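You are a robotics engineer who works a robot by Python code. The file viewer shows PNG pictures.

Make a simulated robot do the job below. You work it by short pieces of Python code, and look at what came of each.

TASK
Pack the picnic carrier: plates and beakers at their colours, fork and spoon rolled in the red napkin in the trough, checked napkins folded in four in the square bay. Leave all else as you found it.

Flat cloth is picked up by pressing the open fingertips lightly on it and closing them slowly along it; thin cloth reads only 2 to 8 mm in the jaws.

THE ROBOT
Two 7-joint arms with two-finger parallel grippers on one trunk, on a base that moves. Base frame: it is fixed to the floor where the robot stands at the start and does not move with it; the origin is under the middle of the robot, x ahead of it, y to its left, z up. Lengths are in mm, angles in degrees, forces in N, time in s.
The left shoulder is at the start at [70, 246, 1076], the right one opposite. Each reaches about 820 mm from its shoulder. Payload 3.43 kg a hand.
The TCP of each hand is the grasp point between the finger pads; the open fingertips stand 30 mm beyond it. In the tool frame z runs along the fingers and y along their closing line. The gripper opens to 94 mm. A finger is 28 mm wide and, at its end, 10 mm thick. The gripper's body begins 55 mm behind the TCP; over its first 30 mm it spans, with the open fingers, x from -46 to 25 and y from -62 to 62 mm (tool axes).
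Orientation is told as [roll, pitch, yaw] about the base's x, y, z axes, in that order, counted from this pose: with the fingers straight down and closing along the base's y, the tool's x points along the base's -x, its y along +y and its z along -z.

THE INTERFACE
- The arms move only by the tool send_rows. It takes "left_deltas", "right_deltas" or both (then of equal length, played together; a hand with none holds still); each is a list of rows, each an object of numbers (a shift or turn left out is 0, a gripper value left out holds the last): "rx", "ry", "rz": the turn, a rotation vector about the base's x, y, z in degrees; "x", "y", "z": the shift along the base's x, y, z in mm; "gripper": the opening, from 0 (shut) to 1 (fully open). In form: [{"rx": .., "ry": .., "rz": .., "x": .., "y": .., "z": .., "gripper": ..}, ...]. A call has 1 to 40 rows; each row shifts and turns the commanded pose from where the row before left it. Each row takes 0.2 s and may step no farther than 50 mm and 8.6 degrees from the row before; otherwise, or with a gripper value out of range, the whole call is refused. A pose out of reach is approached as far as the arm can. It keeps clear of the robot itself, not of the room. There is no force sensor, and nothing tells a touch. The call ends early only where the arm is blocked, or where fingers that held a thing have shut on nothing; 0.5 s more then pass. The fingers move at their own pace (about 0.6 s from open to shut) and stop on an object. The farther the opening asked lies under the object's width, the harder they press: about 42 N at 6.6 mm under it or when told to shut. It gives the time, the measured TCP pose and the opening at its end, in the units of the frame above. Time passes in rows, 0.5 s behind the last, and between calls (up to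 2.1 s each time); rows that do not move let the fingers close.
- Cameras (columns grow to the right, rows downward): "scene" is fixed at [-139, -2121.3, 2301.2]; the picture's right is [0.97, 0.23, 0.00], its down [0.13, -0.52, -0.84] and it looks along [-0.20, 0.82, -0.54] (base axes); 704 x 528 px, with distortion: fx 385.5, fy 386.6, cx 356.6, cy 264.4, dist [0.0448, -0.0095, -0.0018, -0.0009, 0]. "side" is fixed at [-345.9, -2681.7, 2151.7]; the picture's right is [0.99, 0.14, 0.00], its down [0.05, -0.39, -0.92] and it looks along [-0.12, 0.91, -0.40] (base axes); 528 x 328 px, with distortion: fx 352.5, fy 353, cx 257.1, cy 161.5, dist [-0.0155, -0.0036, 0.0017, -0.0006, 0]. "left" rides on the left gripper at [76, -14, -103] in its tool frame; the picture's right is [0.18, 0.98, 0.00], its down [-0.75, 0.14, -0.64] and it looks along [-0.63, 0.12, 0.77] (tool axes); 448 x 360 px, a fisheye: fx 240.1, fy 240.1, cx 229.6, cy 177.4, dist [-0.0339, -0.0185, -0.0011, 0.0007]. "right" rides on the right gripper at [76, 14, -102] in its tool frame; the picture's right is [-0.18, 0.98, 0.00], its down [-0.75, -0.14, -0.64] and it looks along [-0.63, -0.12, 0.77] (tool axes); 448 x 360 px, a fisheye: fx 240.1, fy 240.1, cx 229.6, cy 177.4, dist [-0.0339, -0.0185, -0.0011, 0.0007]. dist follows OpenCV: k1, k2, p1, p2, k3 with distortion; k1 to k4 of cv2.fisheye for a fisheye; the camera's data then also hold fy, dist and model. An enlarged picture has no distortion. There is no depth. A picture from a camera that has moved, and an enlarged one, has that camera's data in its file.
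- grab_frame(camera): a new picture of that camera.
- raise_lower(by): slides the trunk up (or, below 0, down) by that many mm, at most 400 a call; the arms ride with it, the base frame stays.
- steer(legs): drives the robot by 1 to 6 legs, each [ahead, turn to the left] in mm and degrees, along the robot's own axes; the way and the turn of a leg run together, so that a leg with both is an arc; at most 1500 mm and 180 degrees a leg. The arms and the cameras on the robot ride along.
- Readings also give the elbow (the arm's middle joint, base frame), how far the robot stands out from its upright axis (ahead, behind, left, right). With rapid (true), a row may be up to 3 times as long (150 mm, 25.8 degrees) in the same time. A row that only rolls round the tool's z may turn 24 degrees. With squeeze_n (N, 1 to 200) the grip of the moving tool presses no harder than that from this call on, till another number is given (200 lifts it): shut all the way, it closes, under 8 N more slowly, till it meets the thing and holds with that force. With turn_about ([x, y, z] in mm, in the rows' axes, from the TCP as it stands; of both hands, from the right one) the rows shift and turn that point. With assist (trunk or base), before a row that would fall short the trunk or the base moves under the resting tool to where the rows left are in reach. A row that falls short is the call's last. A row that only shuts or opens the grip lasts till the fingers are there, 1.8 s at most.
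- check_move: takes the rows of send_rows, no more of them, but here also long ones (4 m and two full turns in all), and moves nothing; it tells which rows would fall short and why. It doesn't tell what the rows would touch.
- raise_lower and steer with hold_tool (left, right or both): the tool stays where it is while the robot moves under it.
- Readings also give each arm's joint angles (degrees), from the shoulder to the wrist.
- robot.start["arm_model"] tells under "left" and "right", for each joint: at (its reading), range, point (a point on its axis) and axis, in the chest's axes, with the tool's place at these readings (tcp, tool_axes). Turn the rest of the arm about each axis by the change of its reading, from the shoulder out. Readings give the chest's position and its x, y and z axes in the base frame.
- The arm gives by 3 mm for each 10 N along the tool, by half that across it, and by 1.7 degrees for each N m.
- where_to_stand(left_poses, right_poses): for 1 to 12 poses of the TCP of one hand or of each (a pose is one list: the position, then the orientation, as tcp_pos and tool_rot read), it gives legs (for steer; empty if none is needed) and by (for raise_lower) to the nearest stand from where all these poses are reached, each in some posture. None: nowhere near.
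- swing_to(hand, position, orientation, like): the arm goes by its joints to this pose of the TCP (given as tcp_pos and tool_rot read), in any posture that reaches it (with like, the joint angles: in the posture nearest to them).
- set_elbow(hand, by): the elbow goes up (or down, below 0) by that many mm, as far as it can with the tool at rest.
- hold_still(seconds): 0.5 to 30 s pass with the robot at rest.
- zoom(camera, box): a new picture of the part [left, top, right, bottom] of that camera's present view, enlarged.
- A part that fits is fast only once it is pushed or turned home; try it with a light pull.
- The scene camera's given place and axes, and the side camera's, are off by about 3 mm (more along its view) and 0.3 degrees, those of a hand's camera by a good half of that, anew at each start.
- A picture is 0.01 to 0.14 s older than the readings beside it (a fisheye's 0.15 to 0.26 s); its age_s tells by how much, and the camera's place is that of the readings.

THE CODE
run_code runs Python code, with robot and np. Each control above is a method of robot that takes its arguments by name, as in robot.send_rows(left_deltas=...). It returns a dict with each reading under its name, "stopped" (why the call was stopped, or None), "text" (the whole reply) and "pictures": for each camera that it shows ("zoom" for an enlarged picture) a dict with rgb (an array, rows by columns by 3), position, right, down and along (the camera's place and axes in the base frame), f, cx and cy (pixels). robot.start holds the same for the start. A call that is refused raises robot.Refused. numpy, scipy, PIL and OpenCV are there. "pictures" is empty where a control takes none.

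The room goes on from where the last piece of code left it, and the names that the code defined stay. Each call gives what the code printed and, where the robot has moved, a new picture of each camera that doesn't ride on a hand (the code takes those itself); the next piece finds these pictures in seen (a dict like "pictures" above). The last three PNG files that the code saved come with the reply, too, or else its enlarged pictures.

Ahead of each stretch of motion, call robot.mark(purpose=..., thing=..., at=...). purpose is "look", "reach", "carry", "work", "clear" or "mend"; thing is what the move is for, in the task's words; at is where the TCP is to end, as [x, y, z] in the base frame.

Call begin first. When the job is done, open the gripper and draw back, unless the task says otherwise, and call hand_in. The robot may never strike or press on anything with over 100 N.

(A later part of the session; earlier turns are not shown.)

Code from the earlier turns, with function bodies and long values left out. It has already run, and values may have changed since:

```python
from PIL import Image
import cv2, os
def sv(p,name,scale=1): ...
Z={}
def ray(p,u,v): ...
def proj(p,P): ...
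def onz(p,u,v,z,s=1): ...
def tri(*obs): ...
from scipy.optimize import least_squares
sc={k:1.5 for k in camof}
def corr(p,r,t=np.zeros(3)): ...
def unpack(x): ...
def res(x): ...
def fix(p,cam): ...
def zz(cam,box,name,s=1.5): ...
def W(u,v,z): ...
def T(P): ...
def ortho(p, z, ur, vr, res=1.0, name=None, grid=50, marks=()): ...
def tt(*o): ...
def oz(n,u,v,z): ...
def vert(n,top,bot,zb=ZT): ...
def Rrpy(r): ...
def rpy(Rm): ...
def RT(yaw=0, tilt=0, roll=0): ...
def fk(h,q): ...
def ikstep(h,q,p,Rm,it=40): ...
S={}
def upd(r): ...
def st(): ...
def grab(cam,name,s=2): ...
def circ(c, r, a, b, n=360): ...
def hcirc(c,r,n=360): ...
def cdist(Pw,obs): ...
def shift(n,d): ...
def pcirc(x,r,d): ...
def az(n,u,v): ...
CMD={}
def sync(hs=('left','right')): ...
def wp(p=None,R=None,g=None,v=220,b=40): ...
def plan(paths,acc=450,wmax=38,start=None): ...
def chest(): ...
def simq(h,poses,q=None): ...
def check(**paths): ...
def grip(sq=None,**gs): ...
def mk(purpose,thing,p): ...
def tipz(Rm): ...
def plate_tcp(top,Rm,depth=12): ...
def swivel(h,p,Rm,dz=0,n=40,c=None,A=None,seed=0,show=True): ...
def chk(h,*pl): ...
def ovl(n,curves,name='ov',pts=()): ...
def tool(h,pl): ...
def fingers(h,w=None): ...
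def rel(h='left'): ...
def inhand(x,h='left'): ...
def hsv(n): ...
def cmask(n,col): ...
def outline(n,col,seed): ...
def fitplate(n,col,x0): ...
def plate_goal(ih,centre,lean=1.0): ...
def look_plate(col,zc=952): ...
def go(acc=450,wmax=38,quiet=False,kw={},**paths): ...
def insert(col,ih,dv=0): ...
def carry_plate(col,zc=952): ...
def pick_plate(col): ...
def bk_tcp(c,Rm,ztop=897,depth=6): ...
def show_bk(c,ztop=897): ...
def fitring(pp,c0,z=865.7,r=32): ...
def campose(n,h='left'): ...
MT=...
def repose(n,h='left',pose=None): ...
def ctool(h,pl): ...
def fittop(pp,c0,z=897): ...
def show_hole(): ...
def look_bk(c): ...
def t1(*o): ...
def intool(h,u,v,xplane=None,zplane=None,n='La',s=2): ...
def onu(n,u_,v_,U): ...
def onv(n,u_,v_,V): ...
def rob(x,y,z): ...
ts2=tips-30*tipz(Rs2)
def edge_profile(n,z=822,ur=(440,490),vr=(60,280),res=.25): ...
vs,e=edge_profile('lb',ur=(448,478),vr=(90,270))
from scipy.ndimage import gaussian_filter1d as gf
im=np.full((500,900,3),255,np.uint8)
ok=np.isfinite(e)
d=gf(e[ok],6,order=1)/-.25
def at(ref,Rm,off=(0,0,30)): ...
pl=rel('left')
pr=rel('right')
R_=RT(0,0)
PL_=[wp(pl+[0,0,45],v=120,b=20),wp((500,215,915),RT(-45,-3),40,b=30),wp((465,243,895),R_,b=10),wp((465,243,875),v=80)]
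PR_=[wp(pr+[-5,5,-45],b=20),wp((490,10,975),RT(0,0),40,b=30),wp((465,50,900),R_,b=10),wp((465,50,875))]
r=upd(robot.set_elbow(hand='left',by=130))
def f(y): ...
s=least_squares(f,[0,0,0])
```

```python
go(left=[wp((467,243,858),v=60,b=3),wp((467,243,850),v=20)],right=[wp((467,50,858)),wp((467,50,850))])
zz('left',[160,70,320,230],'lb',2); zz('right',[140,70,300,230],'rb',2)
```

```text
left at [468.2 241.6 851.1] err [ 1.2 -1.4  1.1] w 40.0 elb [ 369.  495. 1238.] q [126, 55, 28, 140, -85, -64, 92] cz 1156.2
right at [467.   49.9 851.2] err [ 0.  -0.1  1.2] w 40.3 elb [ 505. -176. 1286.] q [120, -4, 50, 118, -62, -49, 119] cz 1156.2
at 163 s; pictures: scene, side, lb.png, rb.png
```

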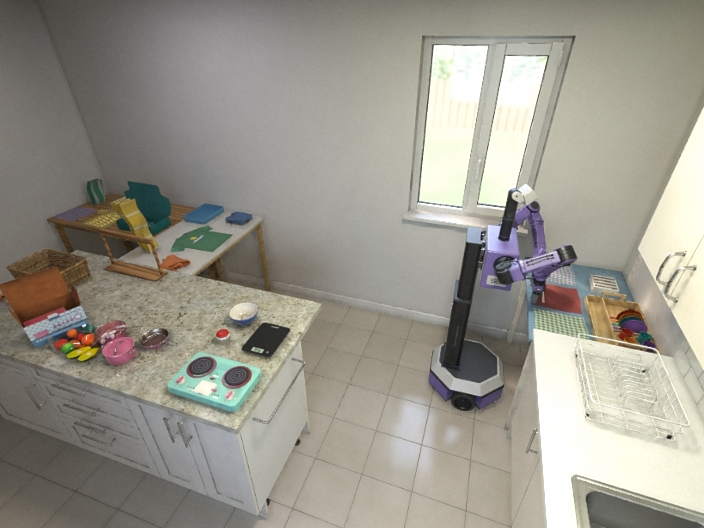

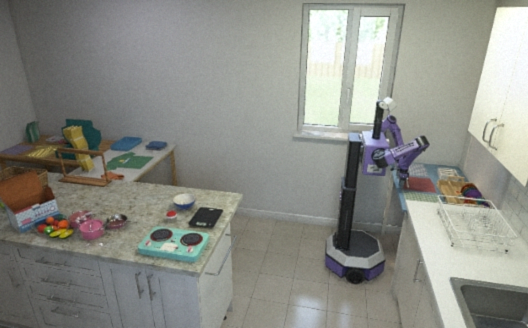

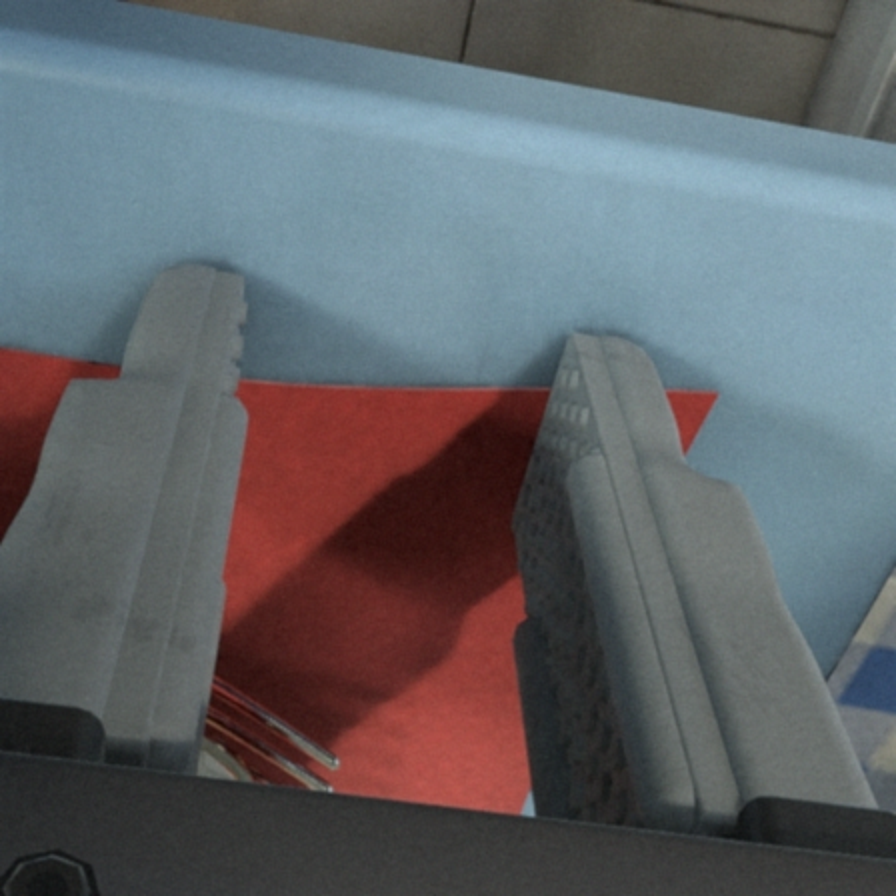

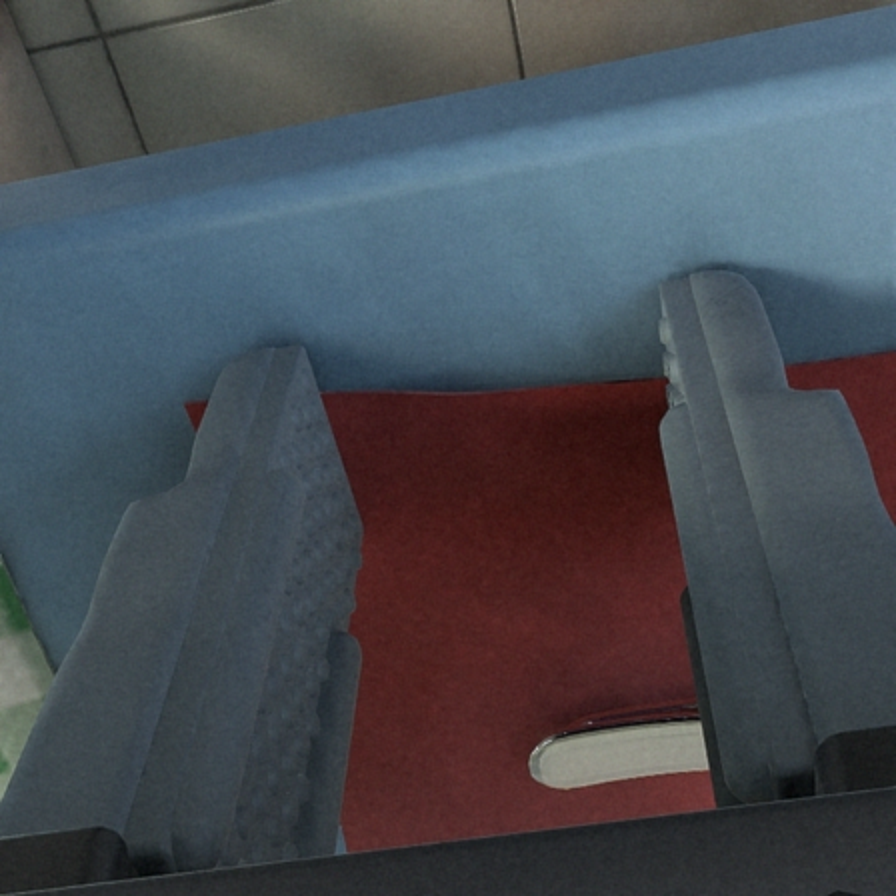

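```python
def slow_close(shift,n=8,sq=25,w0=None):
    "close both/one hand over n rows while shifting by shift[h] (table frame)"
    kw={}
    for h,d in shift.items():
        g0=CMD[h][2]; dw=W(*d)/n
        kw[h+'_deltas']=[dict(x=dw[0],y=dw[1],z=dw[2],gripper=float(g0*(1-(i+1)/n))) for i in range(n)]+[dict(x=0,gripper=0.)]*2
        CMD[h]=(CMD[h][0]+W(*d),CMD[h][1],0.)
    r=upd(robot.send_rows(**kw,squeeze_n=sq))
    for h in shift: print(h,'width',S[h+'_gripper_width'],'at',T(S[h+'_tcp_pos']).round(1),r['stopped'])
mk('work','red napkin, near edge',(467,225,850))
slow_close(dict(left=(0,-18,0),right=(0,18,0)))
zz('left',[140,50,340,230],'lb',2); zz('right',[120,50,320,230],'rb',2); zz('scene',[520,270,590,325],'sx')
```

```text
left width 6.1 at [468.4 224.9 851.1] None
right width 6.1 at [466.1  67.2 851.2] None
at 165 s; pictures: scene, side, lb.png, rb.png, sx.png
```

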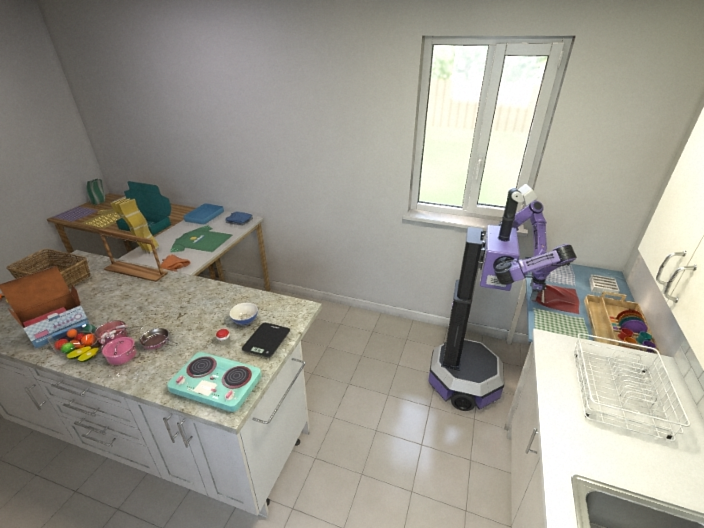

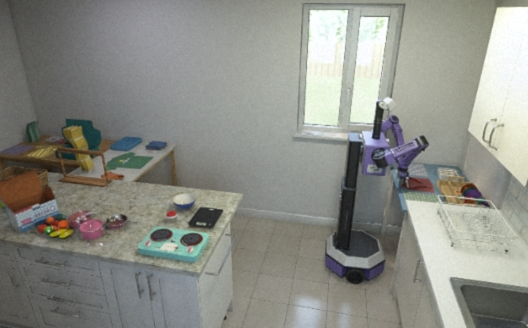

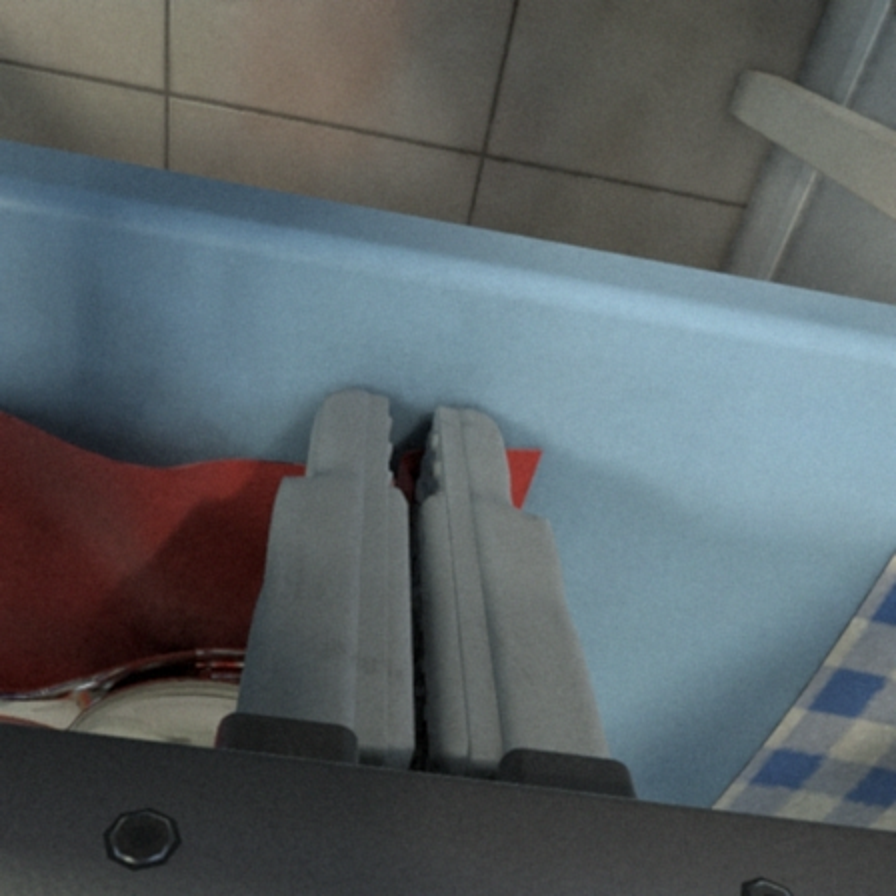

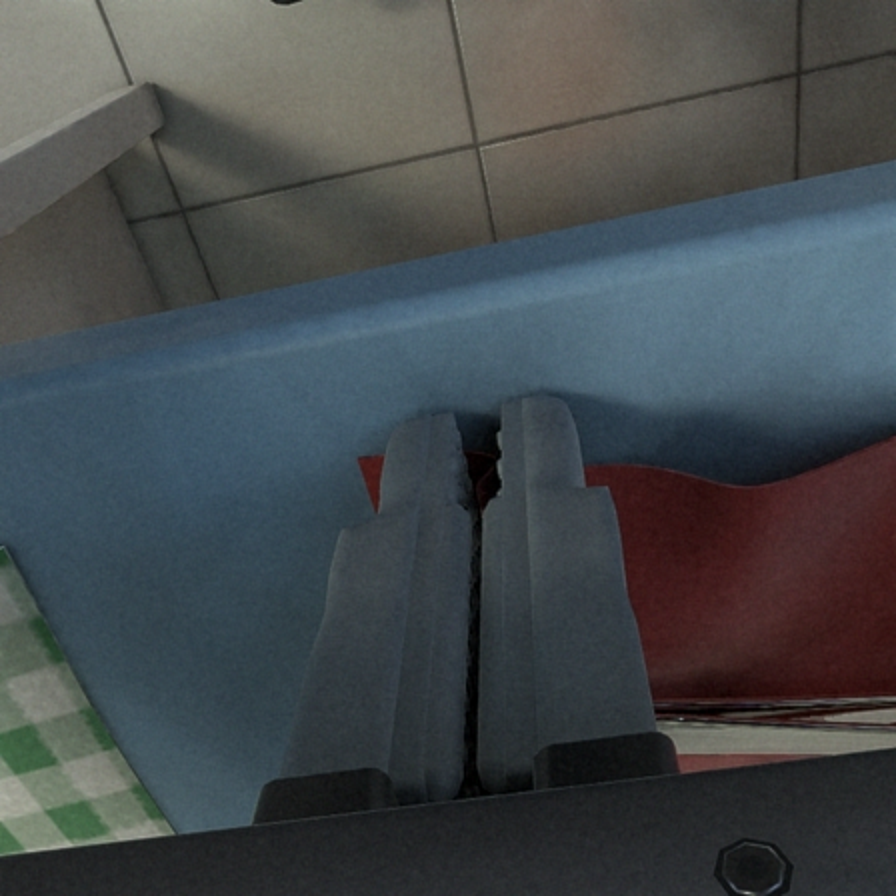

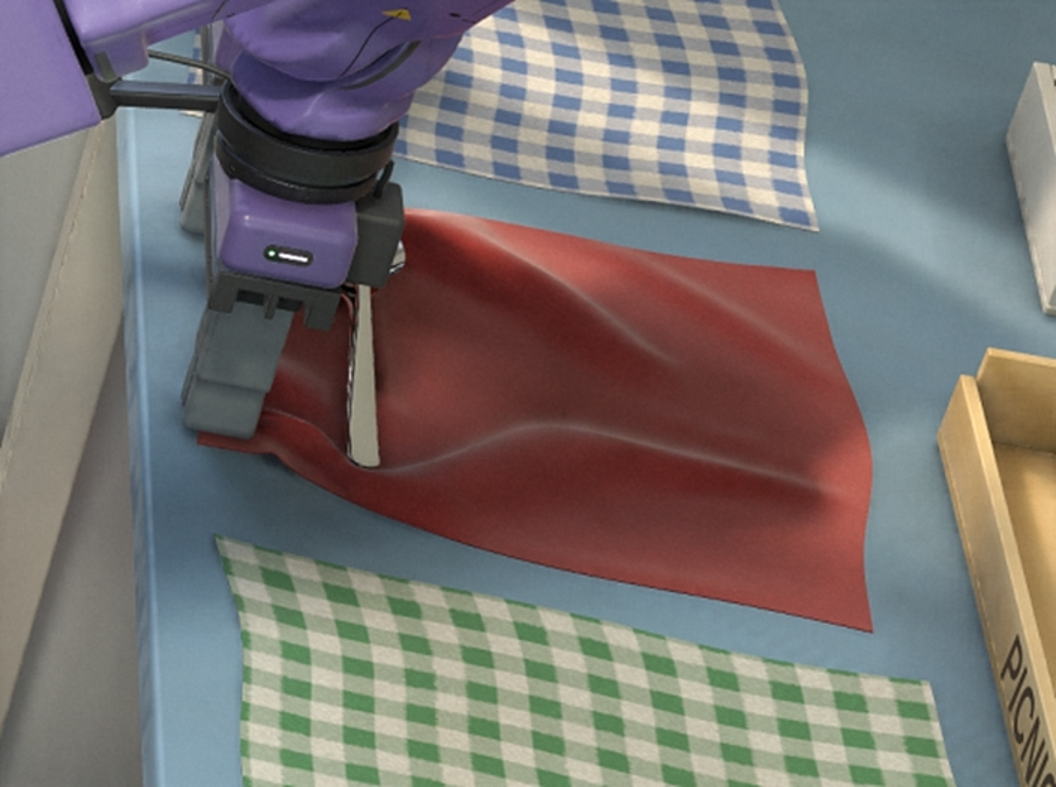

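```python
zz('left',[20,40,260,230],'lb',2); repose('lb'); zz('right',[200,40,440,230],'rb',2); repose('rb','right'); zz('side',[390,160,450,200],'sy',2)
```

```text
at 165 s; pictures: lb.png, rb.png, sy.png
```

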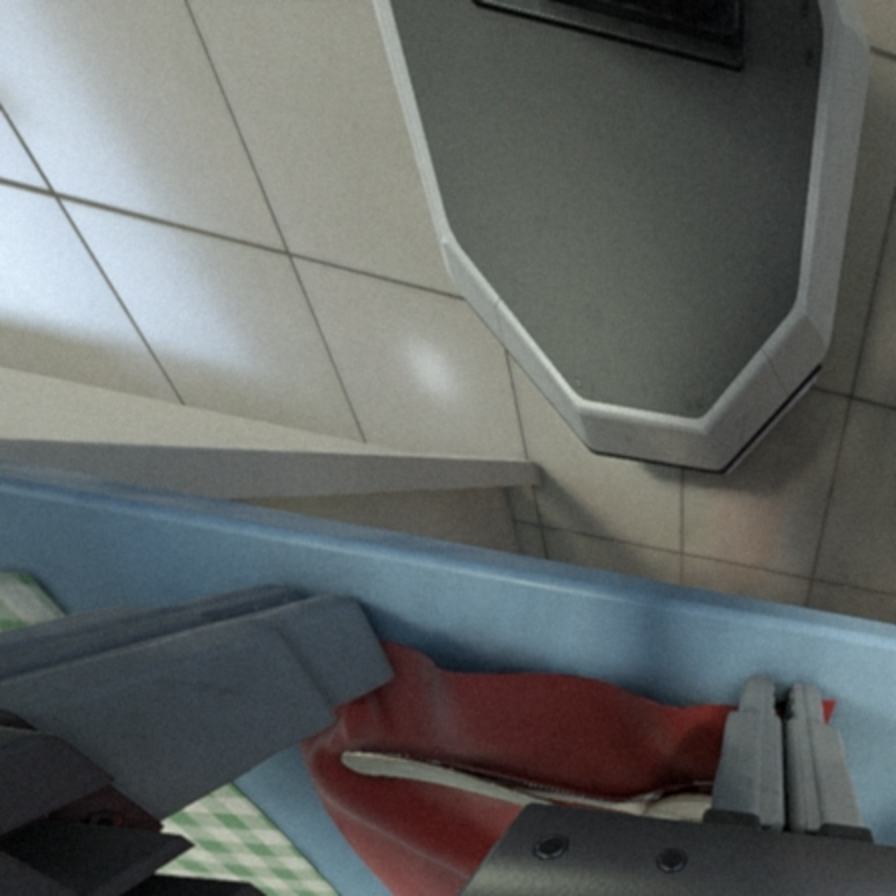

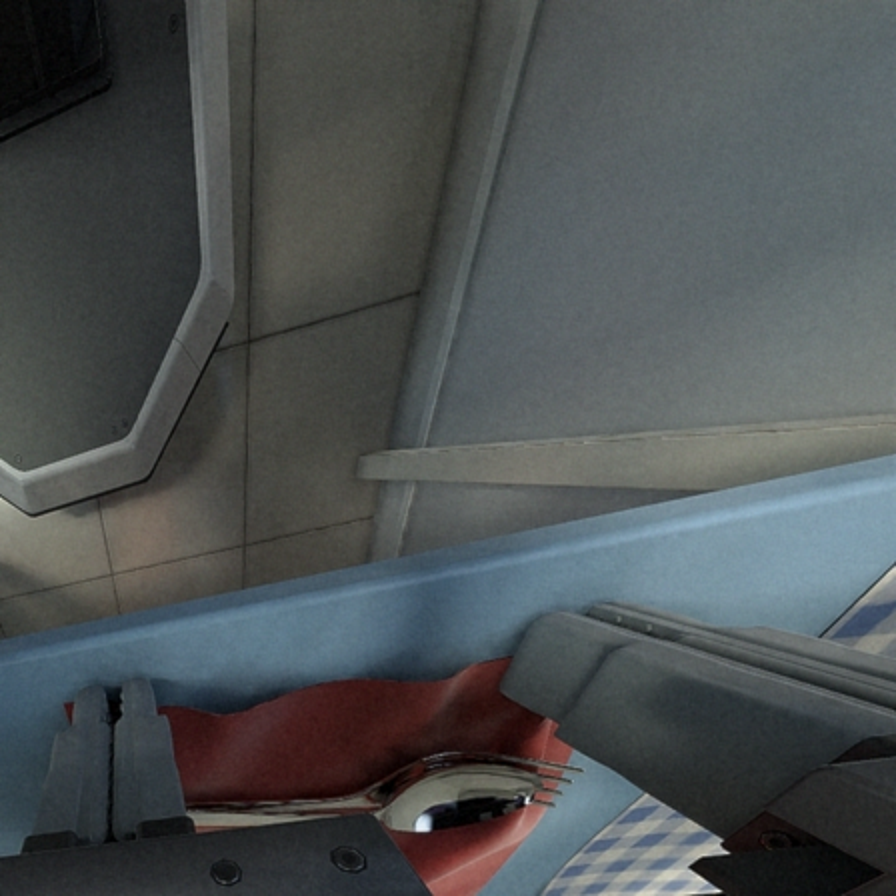

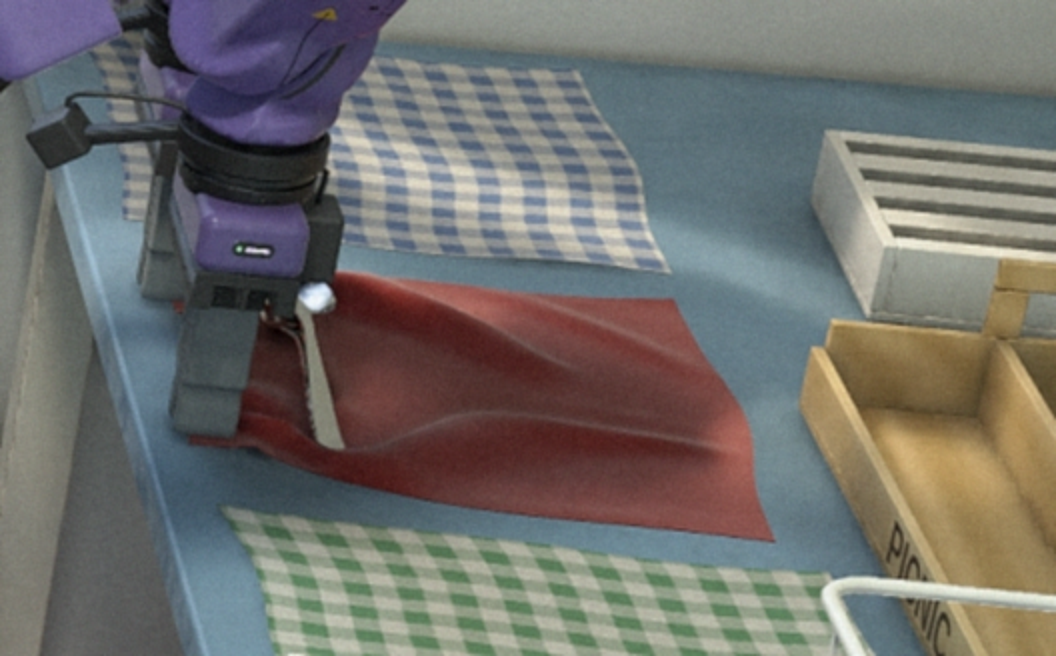

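```python
def curve_tri(n1,p1,n2,p2):
    p2=np.array(p2,float); t=np.linspace(0,len(p2)-1,200); q=np.stack([np.interp(t,np.arange(len(p2)),p2[:,k]) for k in range(2)],1); out=[]
    for a in p1:
        rs=[tri((Z[n1],*a,2),(Z[n2],*b,2)) for b in q]; i=np.argmin([r[1][0] for r in rs]); out.append(T(rs[i][0]).round(1))
    return np.array(out)
pl_=[(388,645),(420,654),(440,668),(480,674),(510,674),(545,673),(580,677),(620,690),(660,704),(690,708),(730,706)]
pr_=[(160,708),(190,709),(215,715),(260,705),(300,690),(350,679),(400,683),(440,682),(470,665),(510,657)]
print(np.array([onu('lb',*q,466) for q in pl_])); print(np.array([onu('rb',*q,465) for q in pr_]))
print('tines',oz('rb',584,770,839),'side edge L',[oz('rb',*q,824) for q in[(572,750),(553,810),(510,860),(482,893)]])
print('side edge R',[oz('sx',*q,822) for q in[(198,443),(270,452),(350,500),(450,541),(600,582),(872,631)]],'handle',oz('sx',366,467,835))
```

```text
[[466.   79.  819.8]
 [466.   91.6 822.5]
 [466.  103.2 830. ]
 [466.  116.2 829.7]
 [466.  124.6 826.3]
 [466.  134.5 821.4]
 [466.  146.8 820. ]
 [466.  163.5 824.9]
 [466.  180.  830.5]
 [466.  191.1 829.9]
 [466.  205.9 823.4]]
[[465.   84.9 824.2]
 [465.   96.2 828.6]
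 [465.  104.4 835.6]
 [465.  121.1 833.7]
 [465.  137.4 827.7]
 [465.  156.1 825.6]
 [465.  169.  833.8]
 [465.  179.9 837.2]
 [465.  194.5 829.3]
 [465.  208.  828.3]]
tines [516.  249.8 839. ] side edge L [array([518.8, 259.7, 824. ]), array([559.3, 272.8, 824. ]), array([600.8, 271.8, 824. ]), array([635.5, 271.2, 824. ])]
side edge R [array([455.8,  50.5, 822. ]), array([485.,  54., 822.]), array([516.1,  29.5, 822. ]), array([554.6,  13.4, 822. ]), array([612.2,   4.7, 822. ]), array([715.7,   7.1, 822. ])] handle [519.7  37.3 835. ]
at 165 s; pictures: none, as the robot has not moved
```

```python
def arc(v0,v1,pts):
    out=[]
    for i,(u_,z_,tl) in enumerate(pts):
        Rm=RT(0,tl); out.append(wp(at((u_,v0+(v1-v0)*min(1,(i+1)/2),z_),Rm,(-14,0,30)),Rm,v=45,b=8))
    return out
AL=arc(225,231,[(484,838,-8),(497,852,-20),(515,855,-35),(533,846,-48)])
AR=arc(68,62,[(484,838,-8),(498,853,-20),(519,854,-35),(541,839,-48)])
check(left=AL,right=AR)
mk('work','red napkin, flap over the cutlery',AL[-1]['p'])
go(left=AL,right=AR,wmax=25)
zz('scene',[520,270,590,325],'sx'); zz('left',[60,40,340,230],'lb',2); repose('lb'); zz('right',[110,40,390,230],'rb',2); repose('rb','right')
```

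```text
left rows 17 qmin [ 107.   28.   31.   88.  -79. -108.   66.] qmax [126.  50.  40. 139.  -4. -64.  93.] err 0.0 elbow v 389.0 480.0 z 1212.0
right rows 17 qmin [  91.   -5.   52.   65.  -56. -108.   87.] qmax [119.   6.  59. 114.   2. -51. 115.] err 0.0 elbow v -226.0 -173.0 z 1146.0
every row is in reach
left at [547.  230.6 875.9] err [ 1.  -0.4 -0.6] w 6.1 elb [ 478.  387. 1214.] q [108, 27, 38, 88, -4, -107, 65] cz 1156.6
right at [553.2  61.2 870.2] err [-0.7 -0.8  0.7] w 6.1 elb [ 539. -197. 1147.] q [91, 1, 59, 66, 1, -107, 87] cz 1156.6
at 169 s; pictures: scene, side, sx.png, lb.png, rb.png
```

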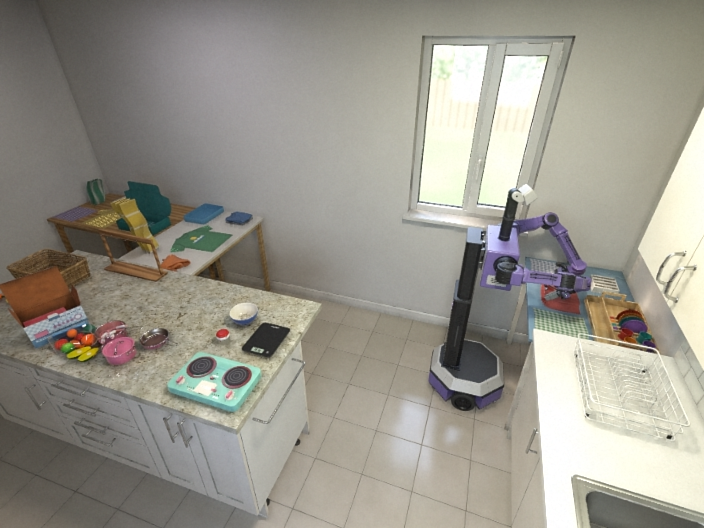

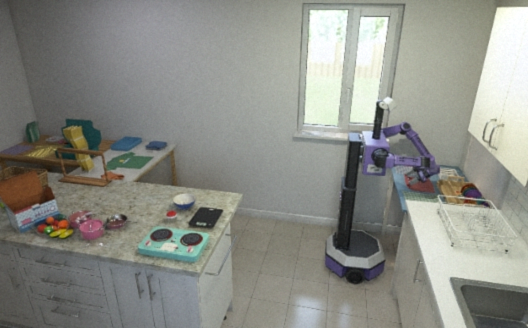

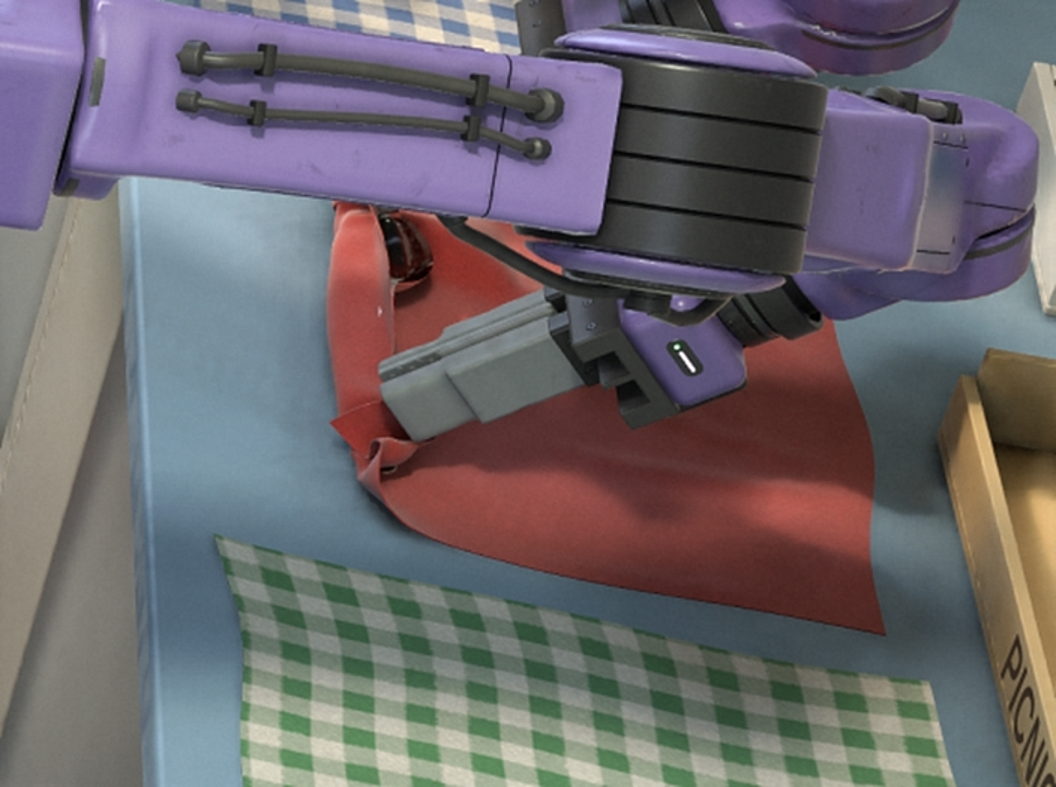

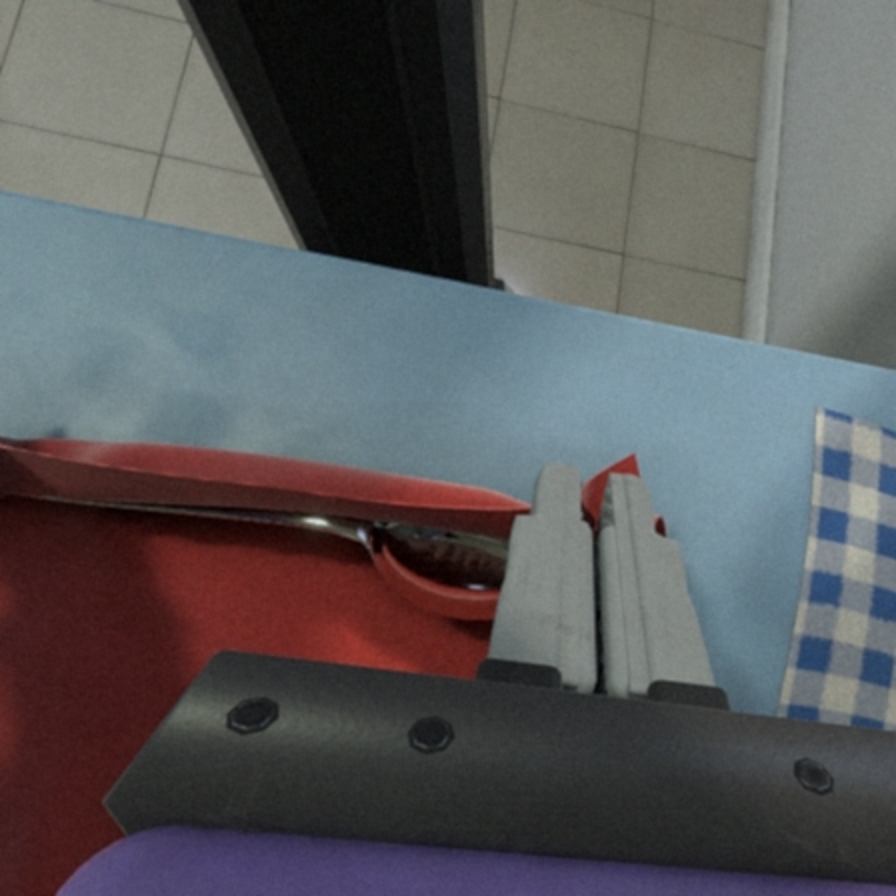

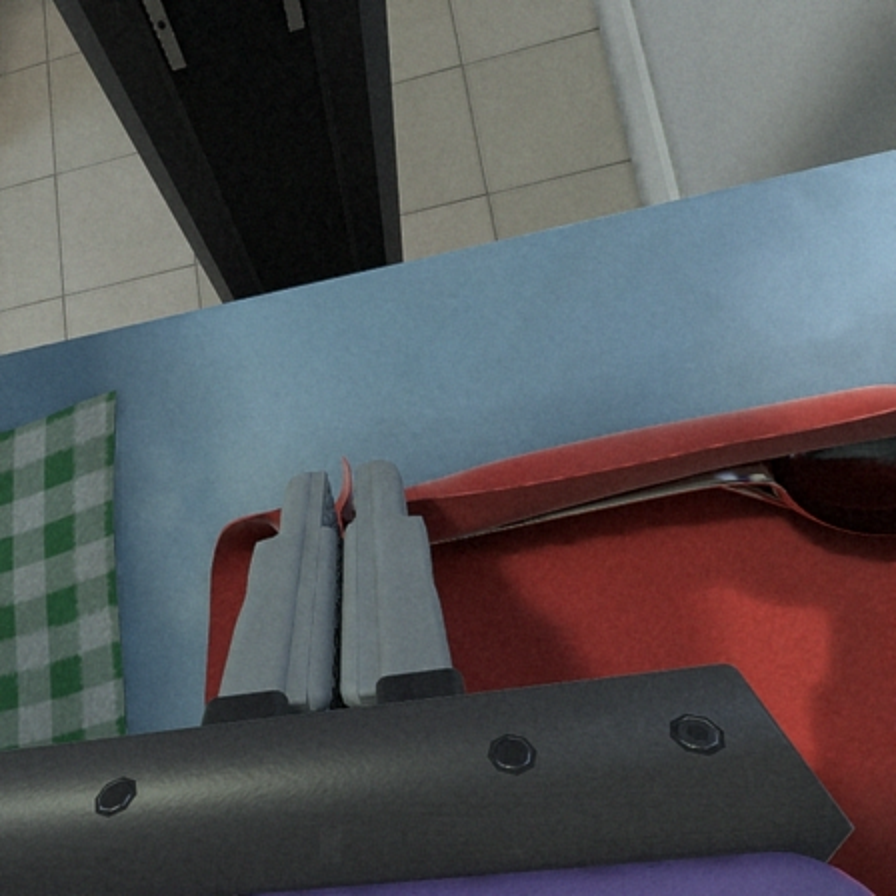

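```python
zz('left',[130,100,270,210],'lb',2); repose('lb'); zz('right',[280,60,448,210],'rb',2); repose('rb','right'); zz('side',[400,165,430,195],'sy',2); sc['sy']=2
```

```text
at 169 s; pictures: lb.png, rb.png, sy.png
```

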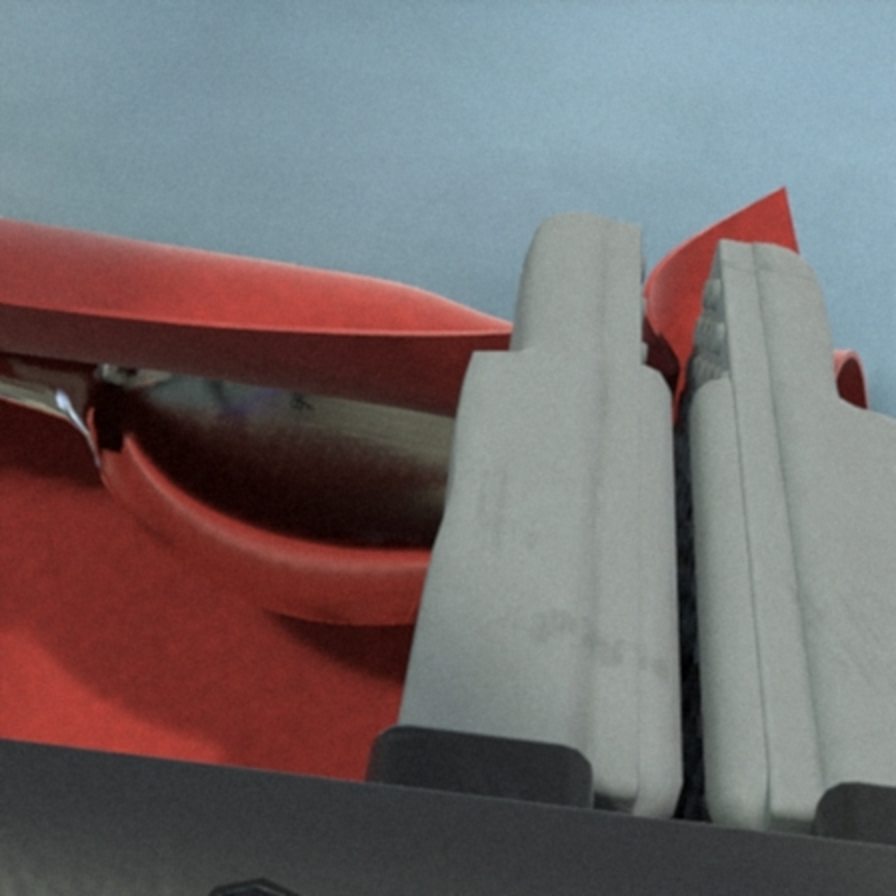

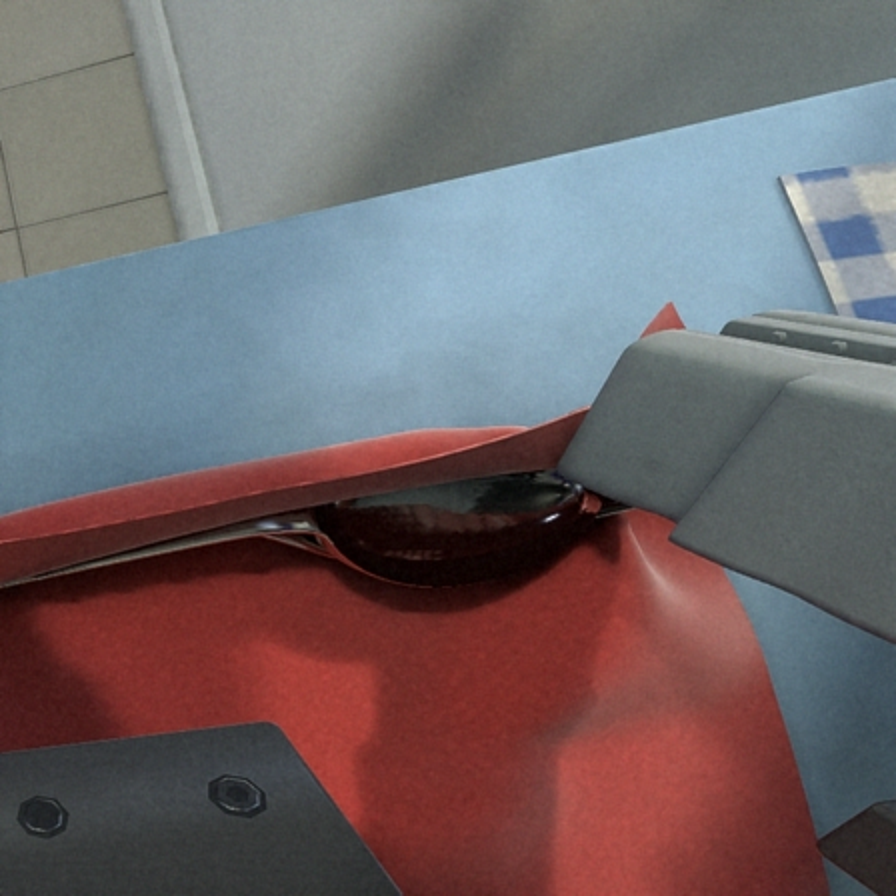

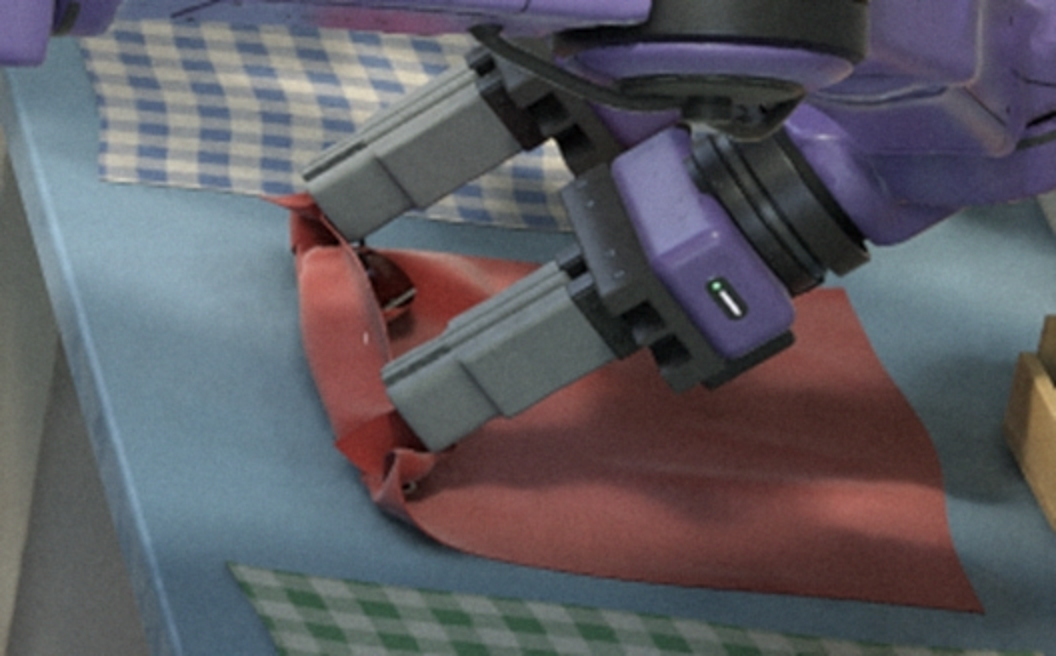

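```python
BL=arc(231,231,[(515,855,-35),(495,850,-20),(478,835,-6),(468,825,0),(468,820.5,0)])
BR=arc(62,62,[(519,854,-35),(495,850,-20),(478,835,-6),(468,825,0),(468,820.5,0)])
check(left=BL,right=BR)
mk('mend','red napkin',BL[-1]['p'])
go(left=BL,right=BR,wmax=28)
zz('scene',[520,270,590,325],'sx'); print(S['stands out'])
```

```text
left rows 18 qmin [ 109.   29.   25.   92.  -87. -104.   65.] qmax [130.  49.  38. 143.  -6. -59.  96.] err 0.0 elbow v 393.0 476.0 z 1221.0
right rows 18 qmin [  93.   -8.   51.   69.  -60. -104.   87.] qmax [122.   6.  59. 117.  -1. -46. 120.] err 0.1 elbow v -225.0 -157.0 z 1154.0
every row is in reach
left at [455.9 230.1 851.1] err [ 1.9 -0.9  0.6] w 6.1 elb [ 383.  480. 1253.] q [127, 50, 26, 142, -86, -60, 96] cz 1156.3
right at [453.6  60.9 851.3] err [-0.4 -1.1  0.8] w 6.1 elb [ 499. -160. 1290.] q [122, -8, 51, 117, -60, -47, 121] cz 1156.3
[390.0, 270.0, 540.0, 310.0]
at 173 s; pictures: scene, side, sx.png
```

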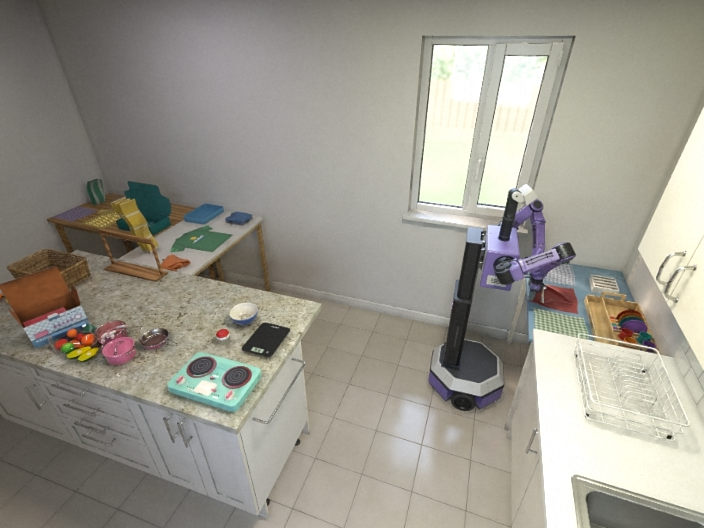

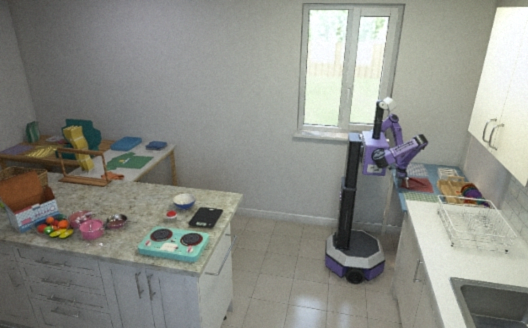

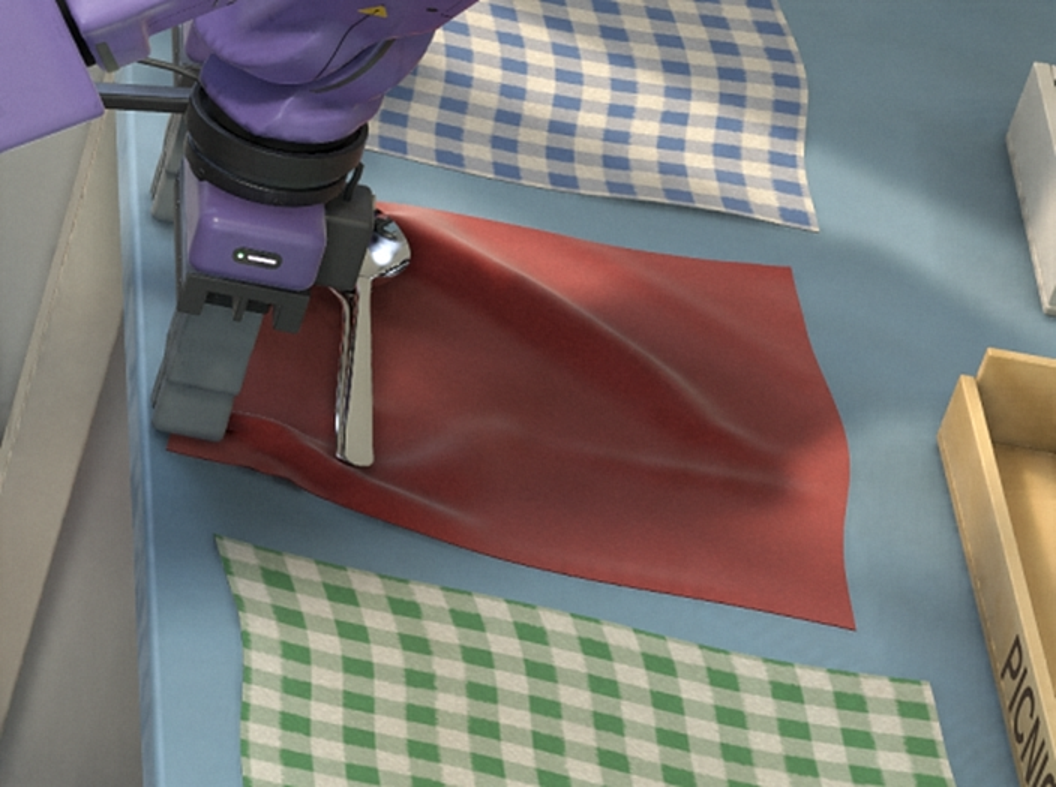

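```python
mk('mend','red napkin',(454,245,850))
go(left=[wp((454,246,850),g=36,v=15)],right=[wp((454,47,850),g=36)])
mk('reach','fork and spoon',(520,140,900))
go(left=[wp((456,246,880),v=80,b=12),wp((500,190,930),RT(-50,0),30,b=25),wp((518,150,915),RT(-90,0))],
   right=[wp((455,46,880),b=12),wp((470,0,930),RT(50,0),b=25),wp((470,-25,945),RT(90,0))])
zz('scene',[520,270,590,325],'sx'); zz('left',[100,0,350,230],'lb',2); repose('lb'); grab('right','R2'); repose('R2','right')
```

```text
left at [455.3 243.9 851.2] err [ 1.3 -2.1  1.2] w 35.8 elb [ 365.  494. 1247.] q [129, 55, 23, 143, -87, -62, 93] cz 1156.7
right at [453.1  46.6 851.3] err [-0.9 -0.4  1.3] w 35.8 elb [ 497. -167. 1297.] q [123, -6, 50, 120, -62, -45, 121] cz 1156.7
left at [519.1 149.5 914. ] err [ 1.1 -0.5 -1. ] w 30.1 elb [ 431.  433. 1260.] q [120, 39, 52, 130, -63, -73, 8] cz 1156.4
right at [469.9 -26.1 944.9] err [-0.1 -1.1 -0.1] w 36.2 elb [ 500. -331. 1274.] q [119, 27, 64, 134, -57, -76, 32] cz 1156.4
at 179 s; pictures: scene, side, sx.png, lb.png, R2.png
```

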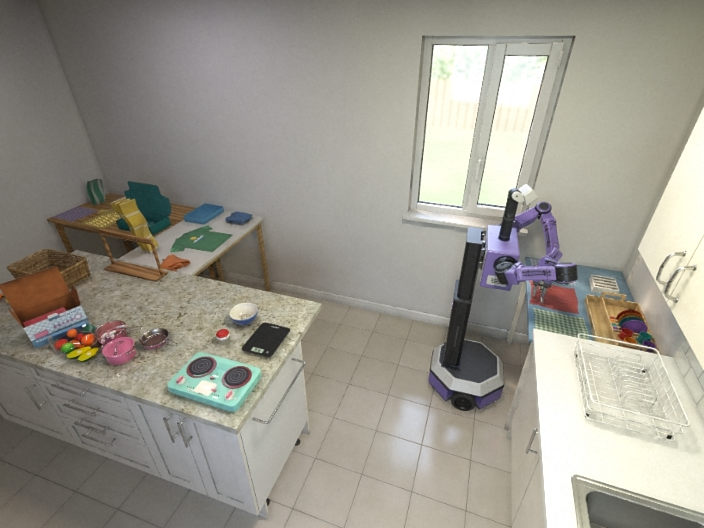

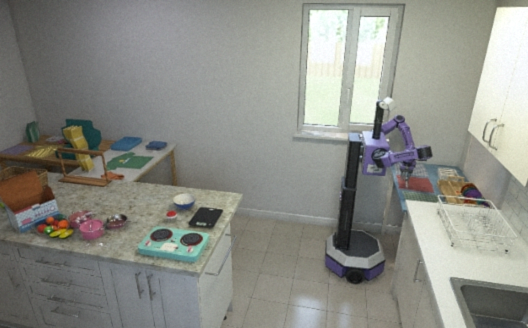

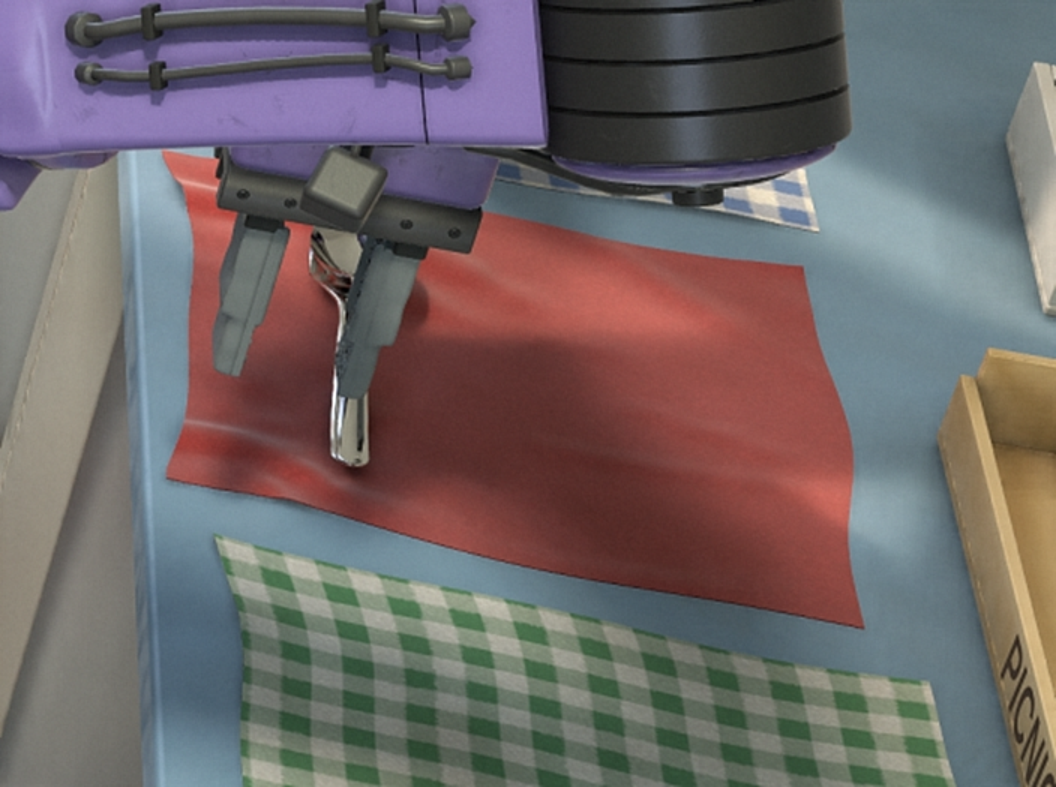

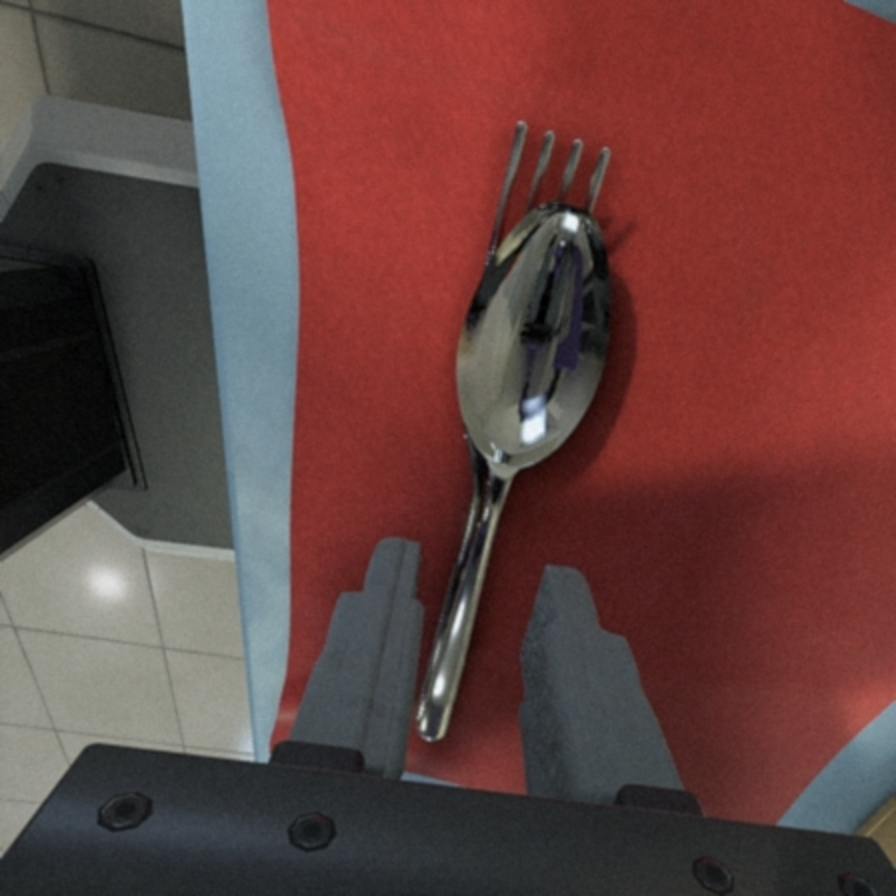

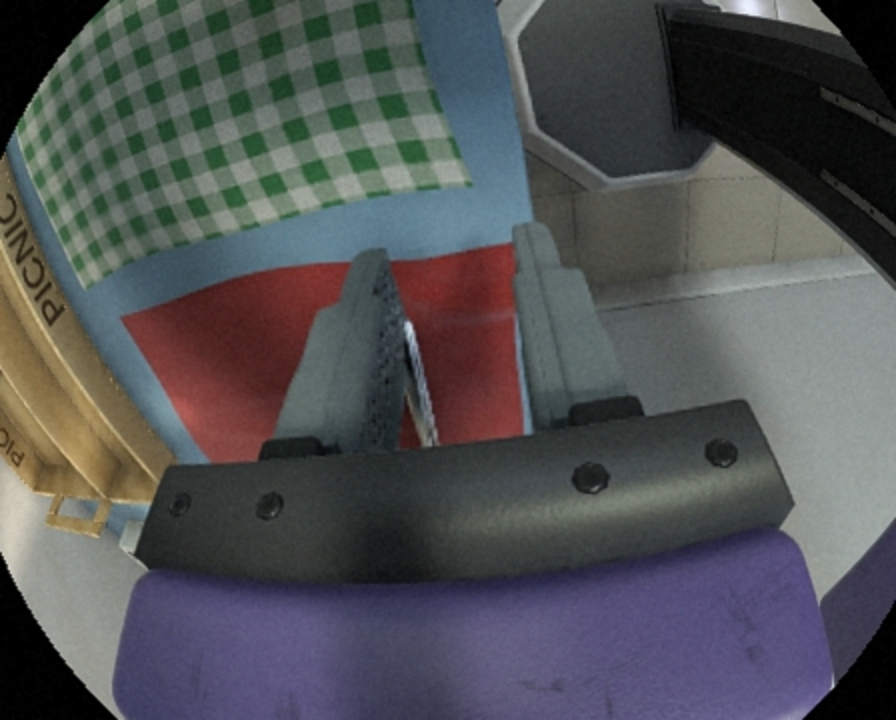

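```python
print('neck',oz('lb',497,480,837),oz('lb',480,520,830),'mid',oz('lb',462,600,832),'end',oz('lb',431,742,827),'tines',oz('lb',522,122,839),oz('lb',606,149,839))
print('corners',[oz('sx',*q,822) for q in[(163,152),(804,266),(852,450),(864,628),(167,478),(189,400),(191,230)]])
print('R',oz('R2',121,318,822),oz('R2',513,243,822))
```

```text
neck [522.5 167.5 837. ] [520.3 150.9 830. ] mid [519.5 120.1 832. ] end [518.6  39.2 827. ] tines [511.1 245.9 839. ] [531.  245.3 839. ]
corners [array([446. , 282.5, 822. ]), array([718. , 281.7, 822. ]), array([722.4, 139. , 822. ]), array([712.8,   8.2, 822. ]), array([442.7,  19.8, 822. ]), array([452.9,  82.1, 822. ]), array([456.8, 219.6, 822. ])]
R [718.8   6.5 822. ] [448.1  14.3 822. ]
at 179 s; pictures: none, as the robot has not moved
```

```python
Rc=RT(-91,0,0)
mk('reach','fork and spoon',(520.3,146,853.5))
go(left=[wp((520.3,146,875),Rc,22,v=100,b=8),wp((520.3,146,853.5),v=60)])
grip(sq=30,left=0)
mk('carry','fork and spoon',(687,148,854))
go(left=[wp((522,146,880),v=50,b=10),wp((560,147,895),v=80)])
zz('scene',[525,265,595,320],'sx'); zz('right',[100,100,300,240],'rb',2); zz('left',[130,0,330,220],'lb',2)
```

```text
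left at [521.7 146.  852.5] err [ 1.4  0.  -1. ] w 21.8 elb [ 455.  418. 1227.] q [111, 35, 49, 126, -74, -67, 9] cz 1155.7
left width 6.7 at [521.6 146.  852.4] None
left at [560.9 146.7 894.3] err [ 0.9 -0.3 -0.7] w 6.7 elb [ 448.  419. 1244.] q [115, 36, 52, 121, -62, -72, 2] cz 1155.3
at 182 s; pictures: scene, side, sx.png, rb.png, lb.png
```

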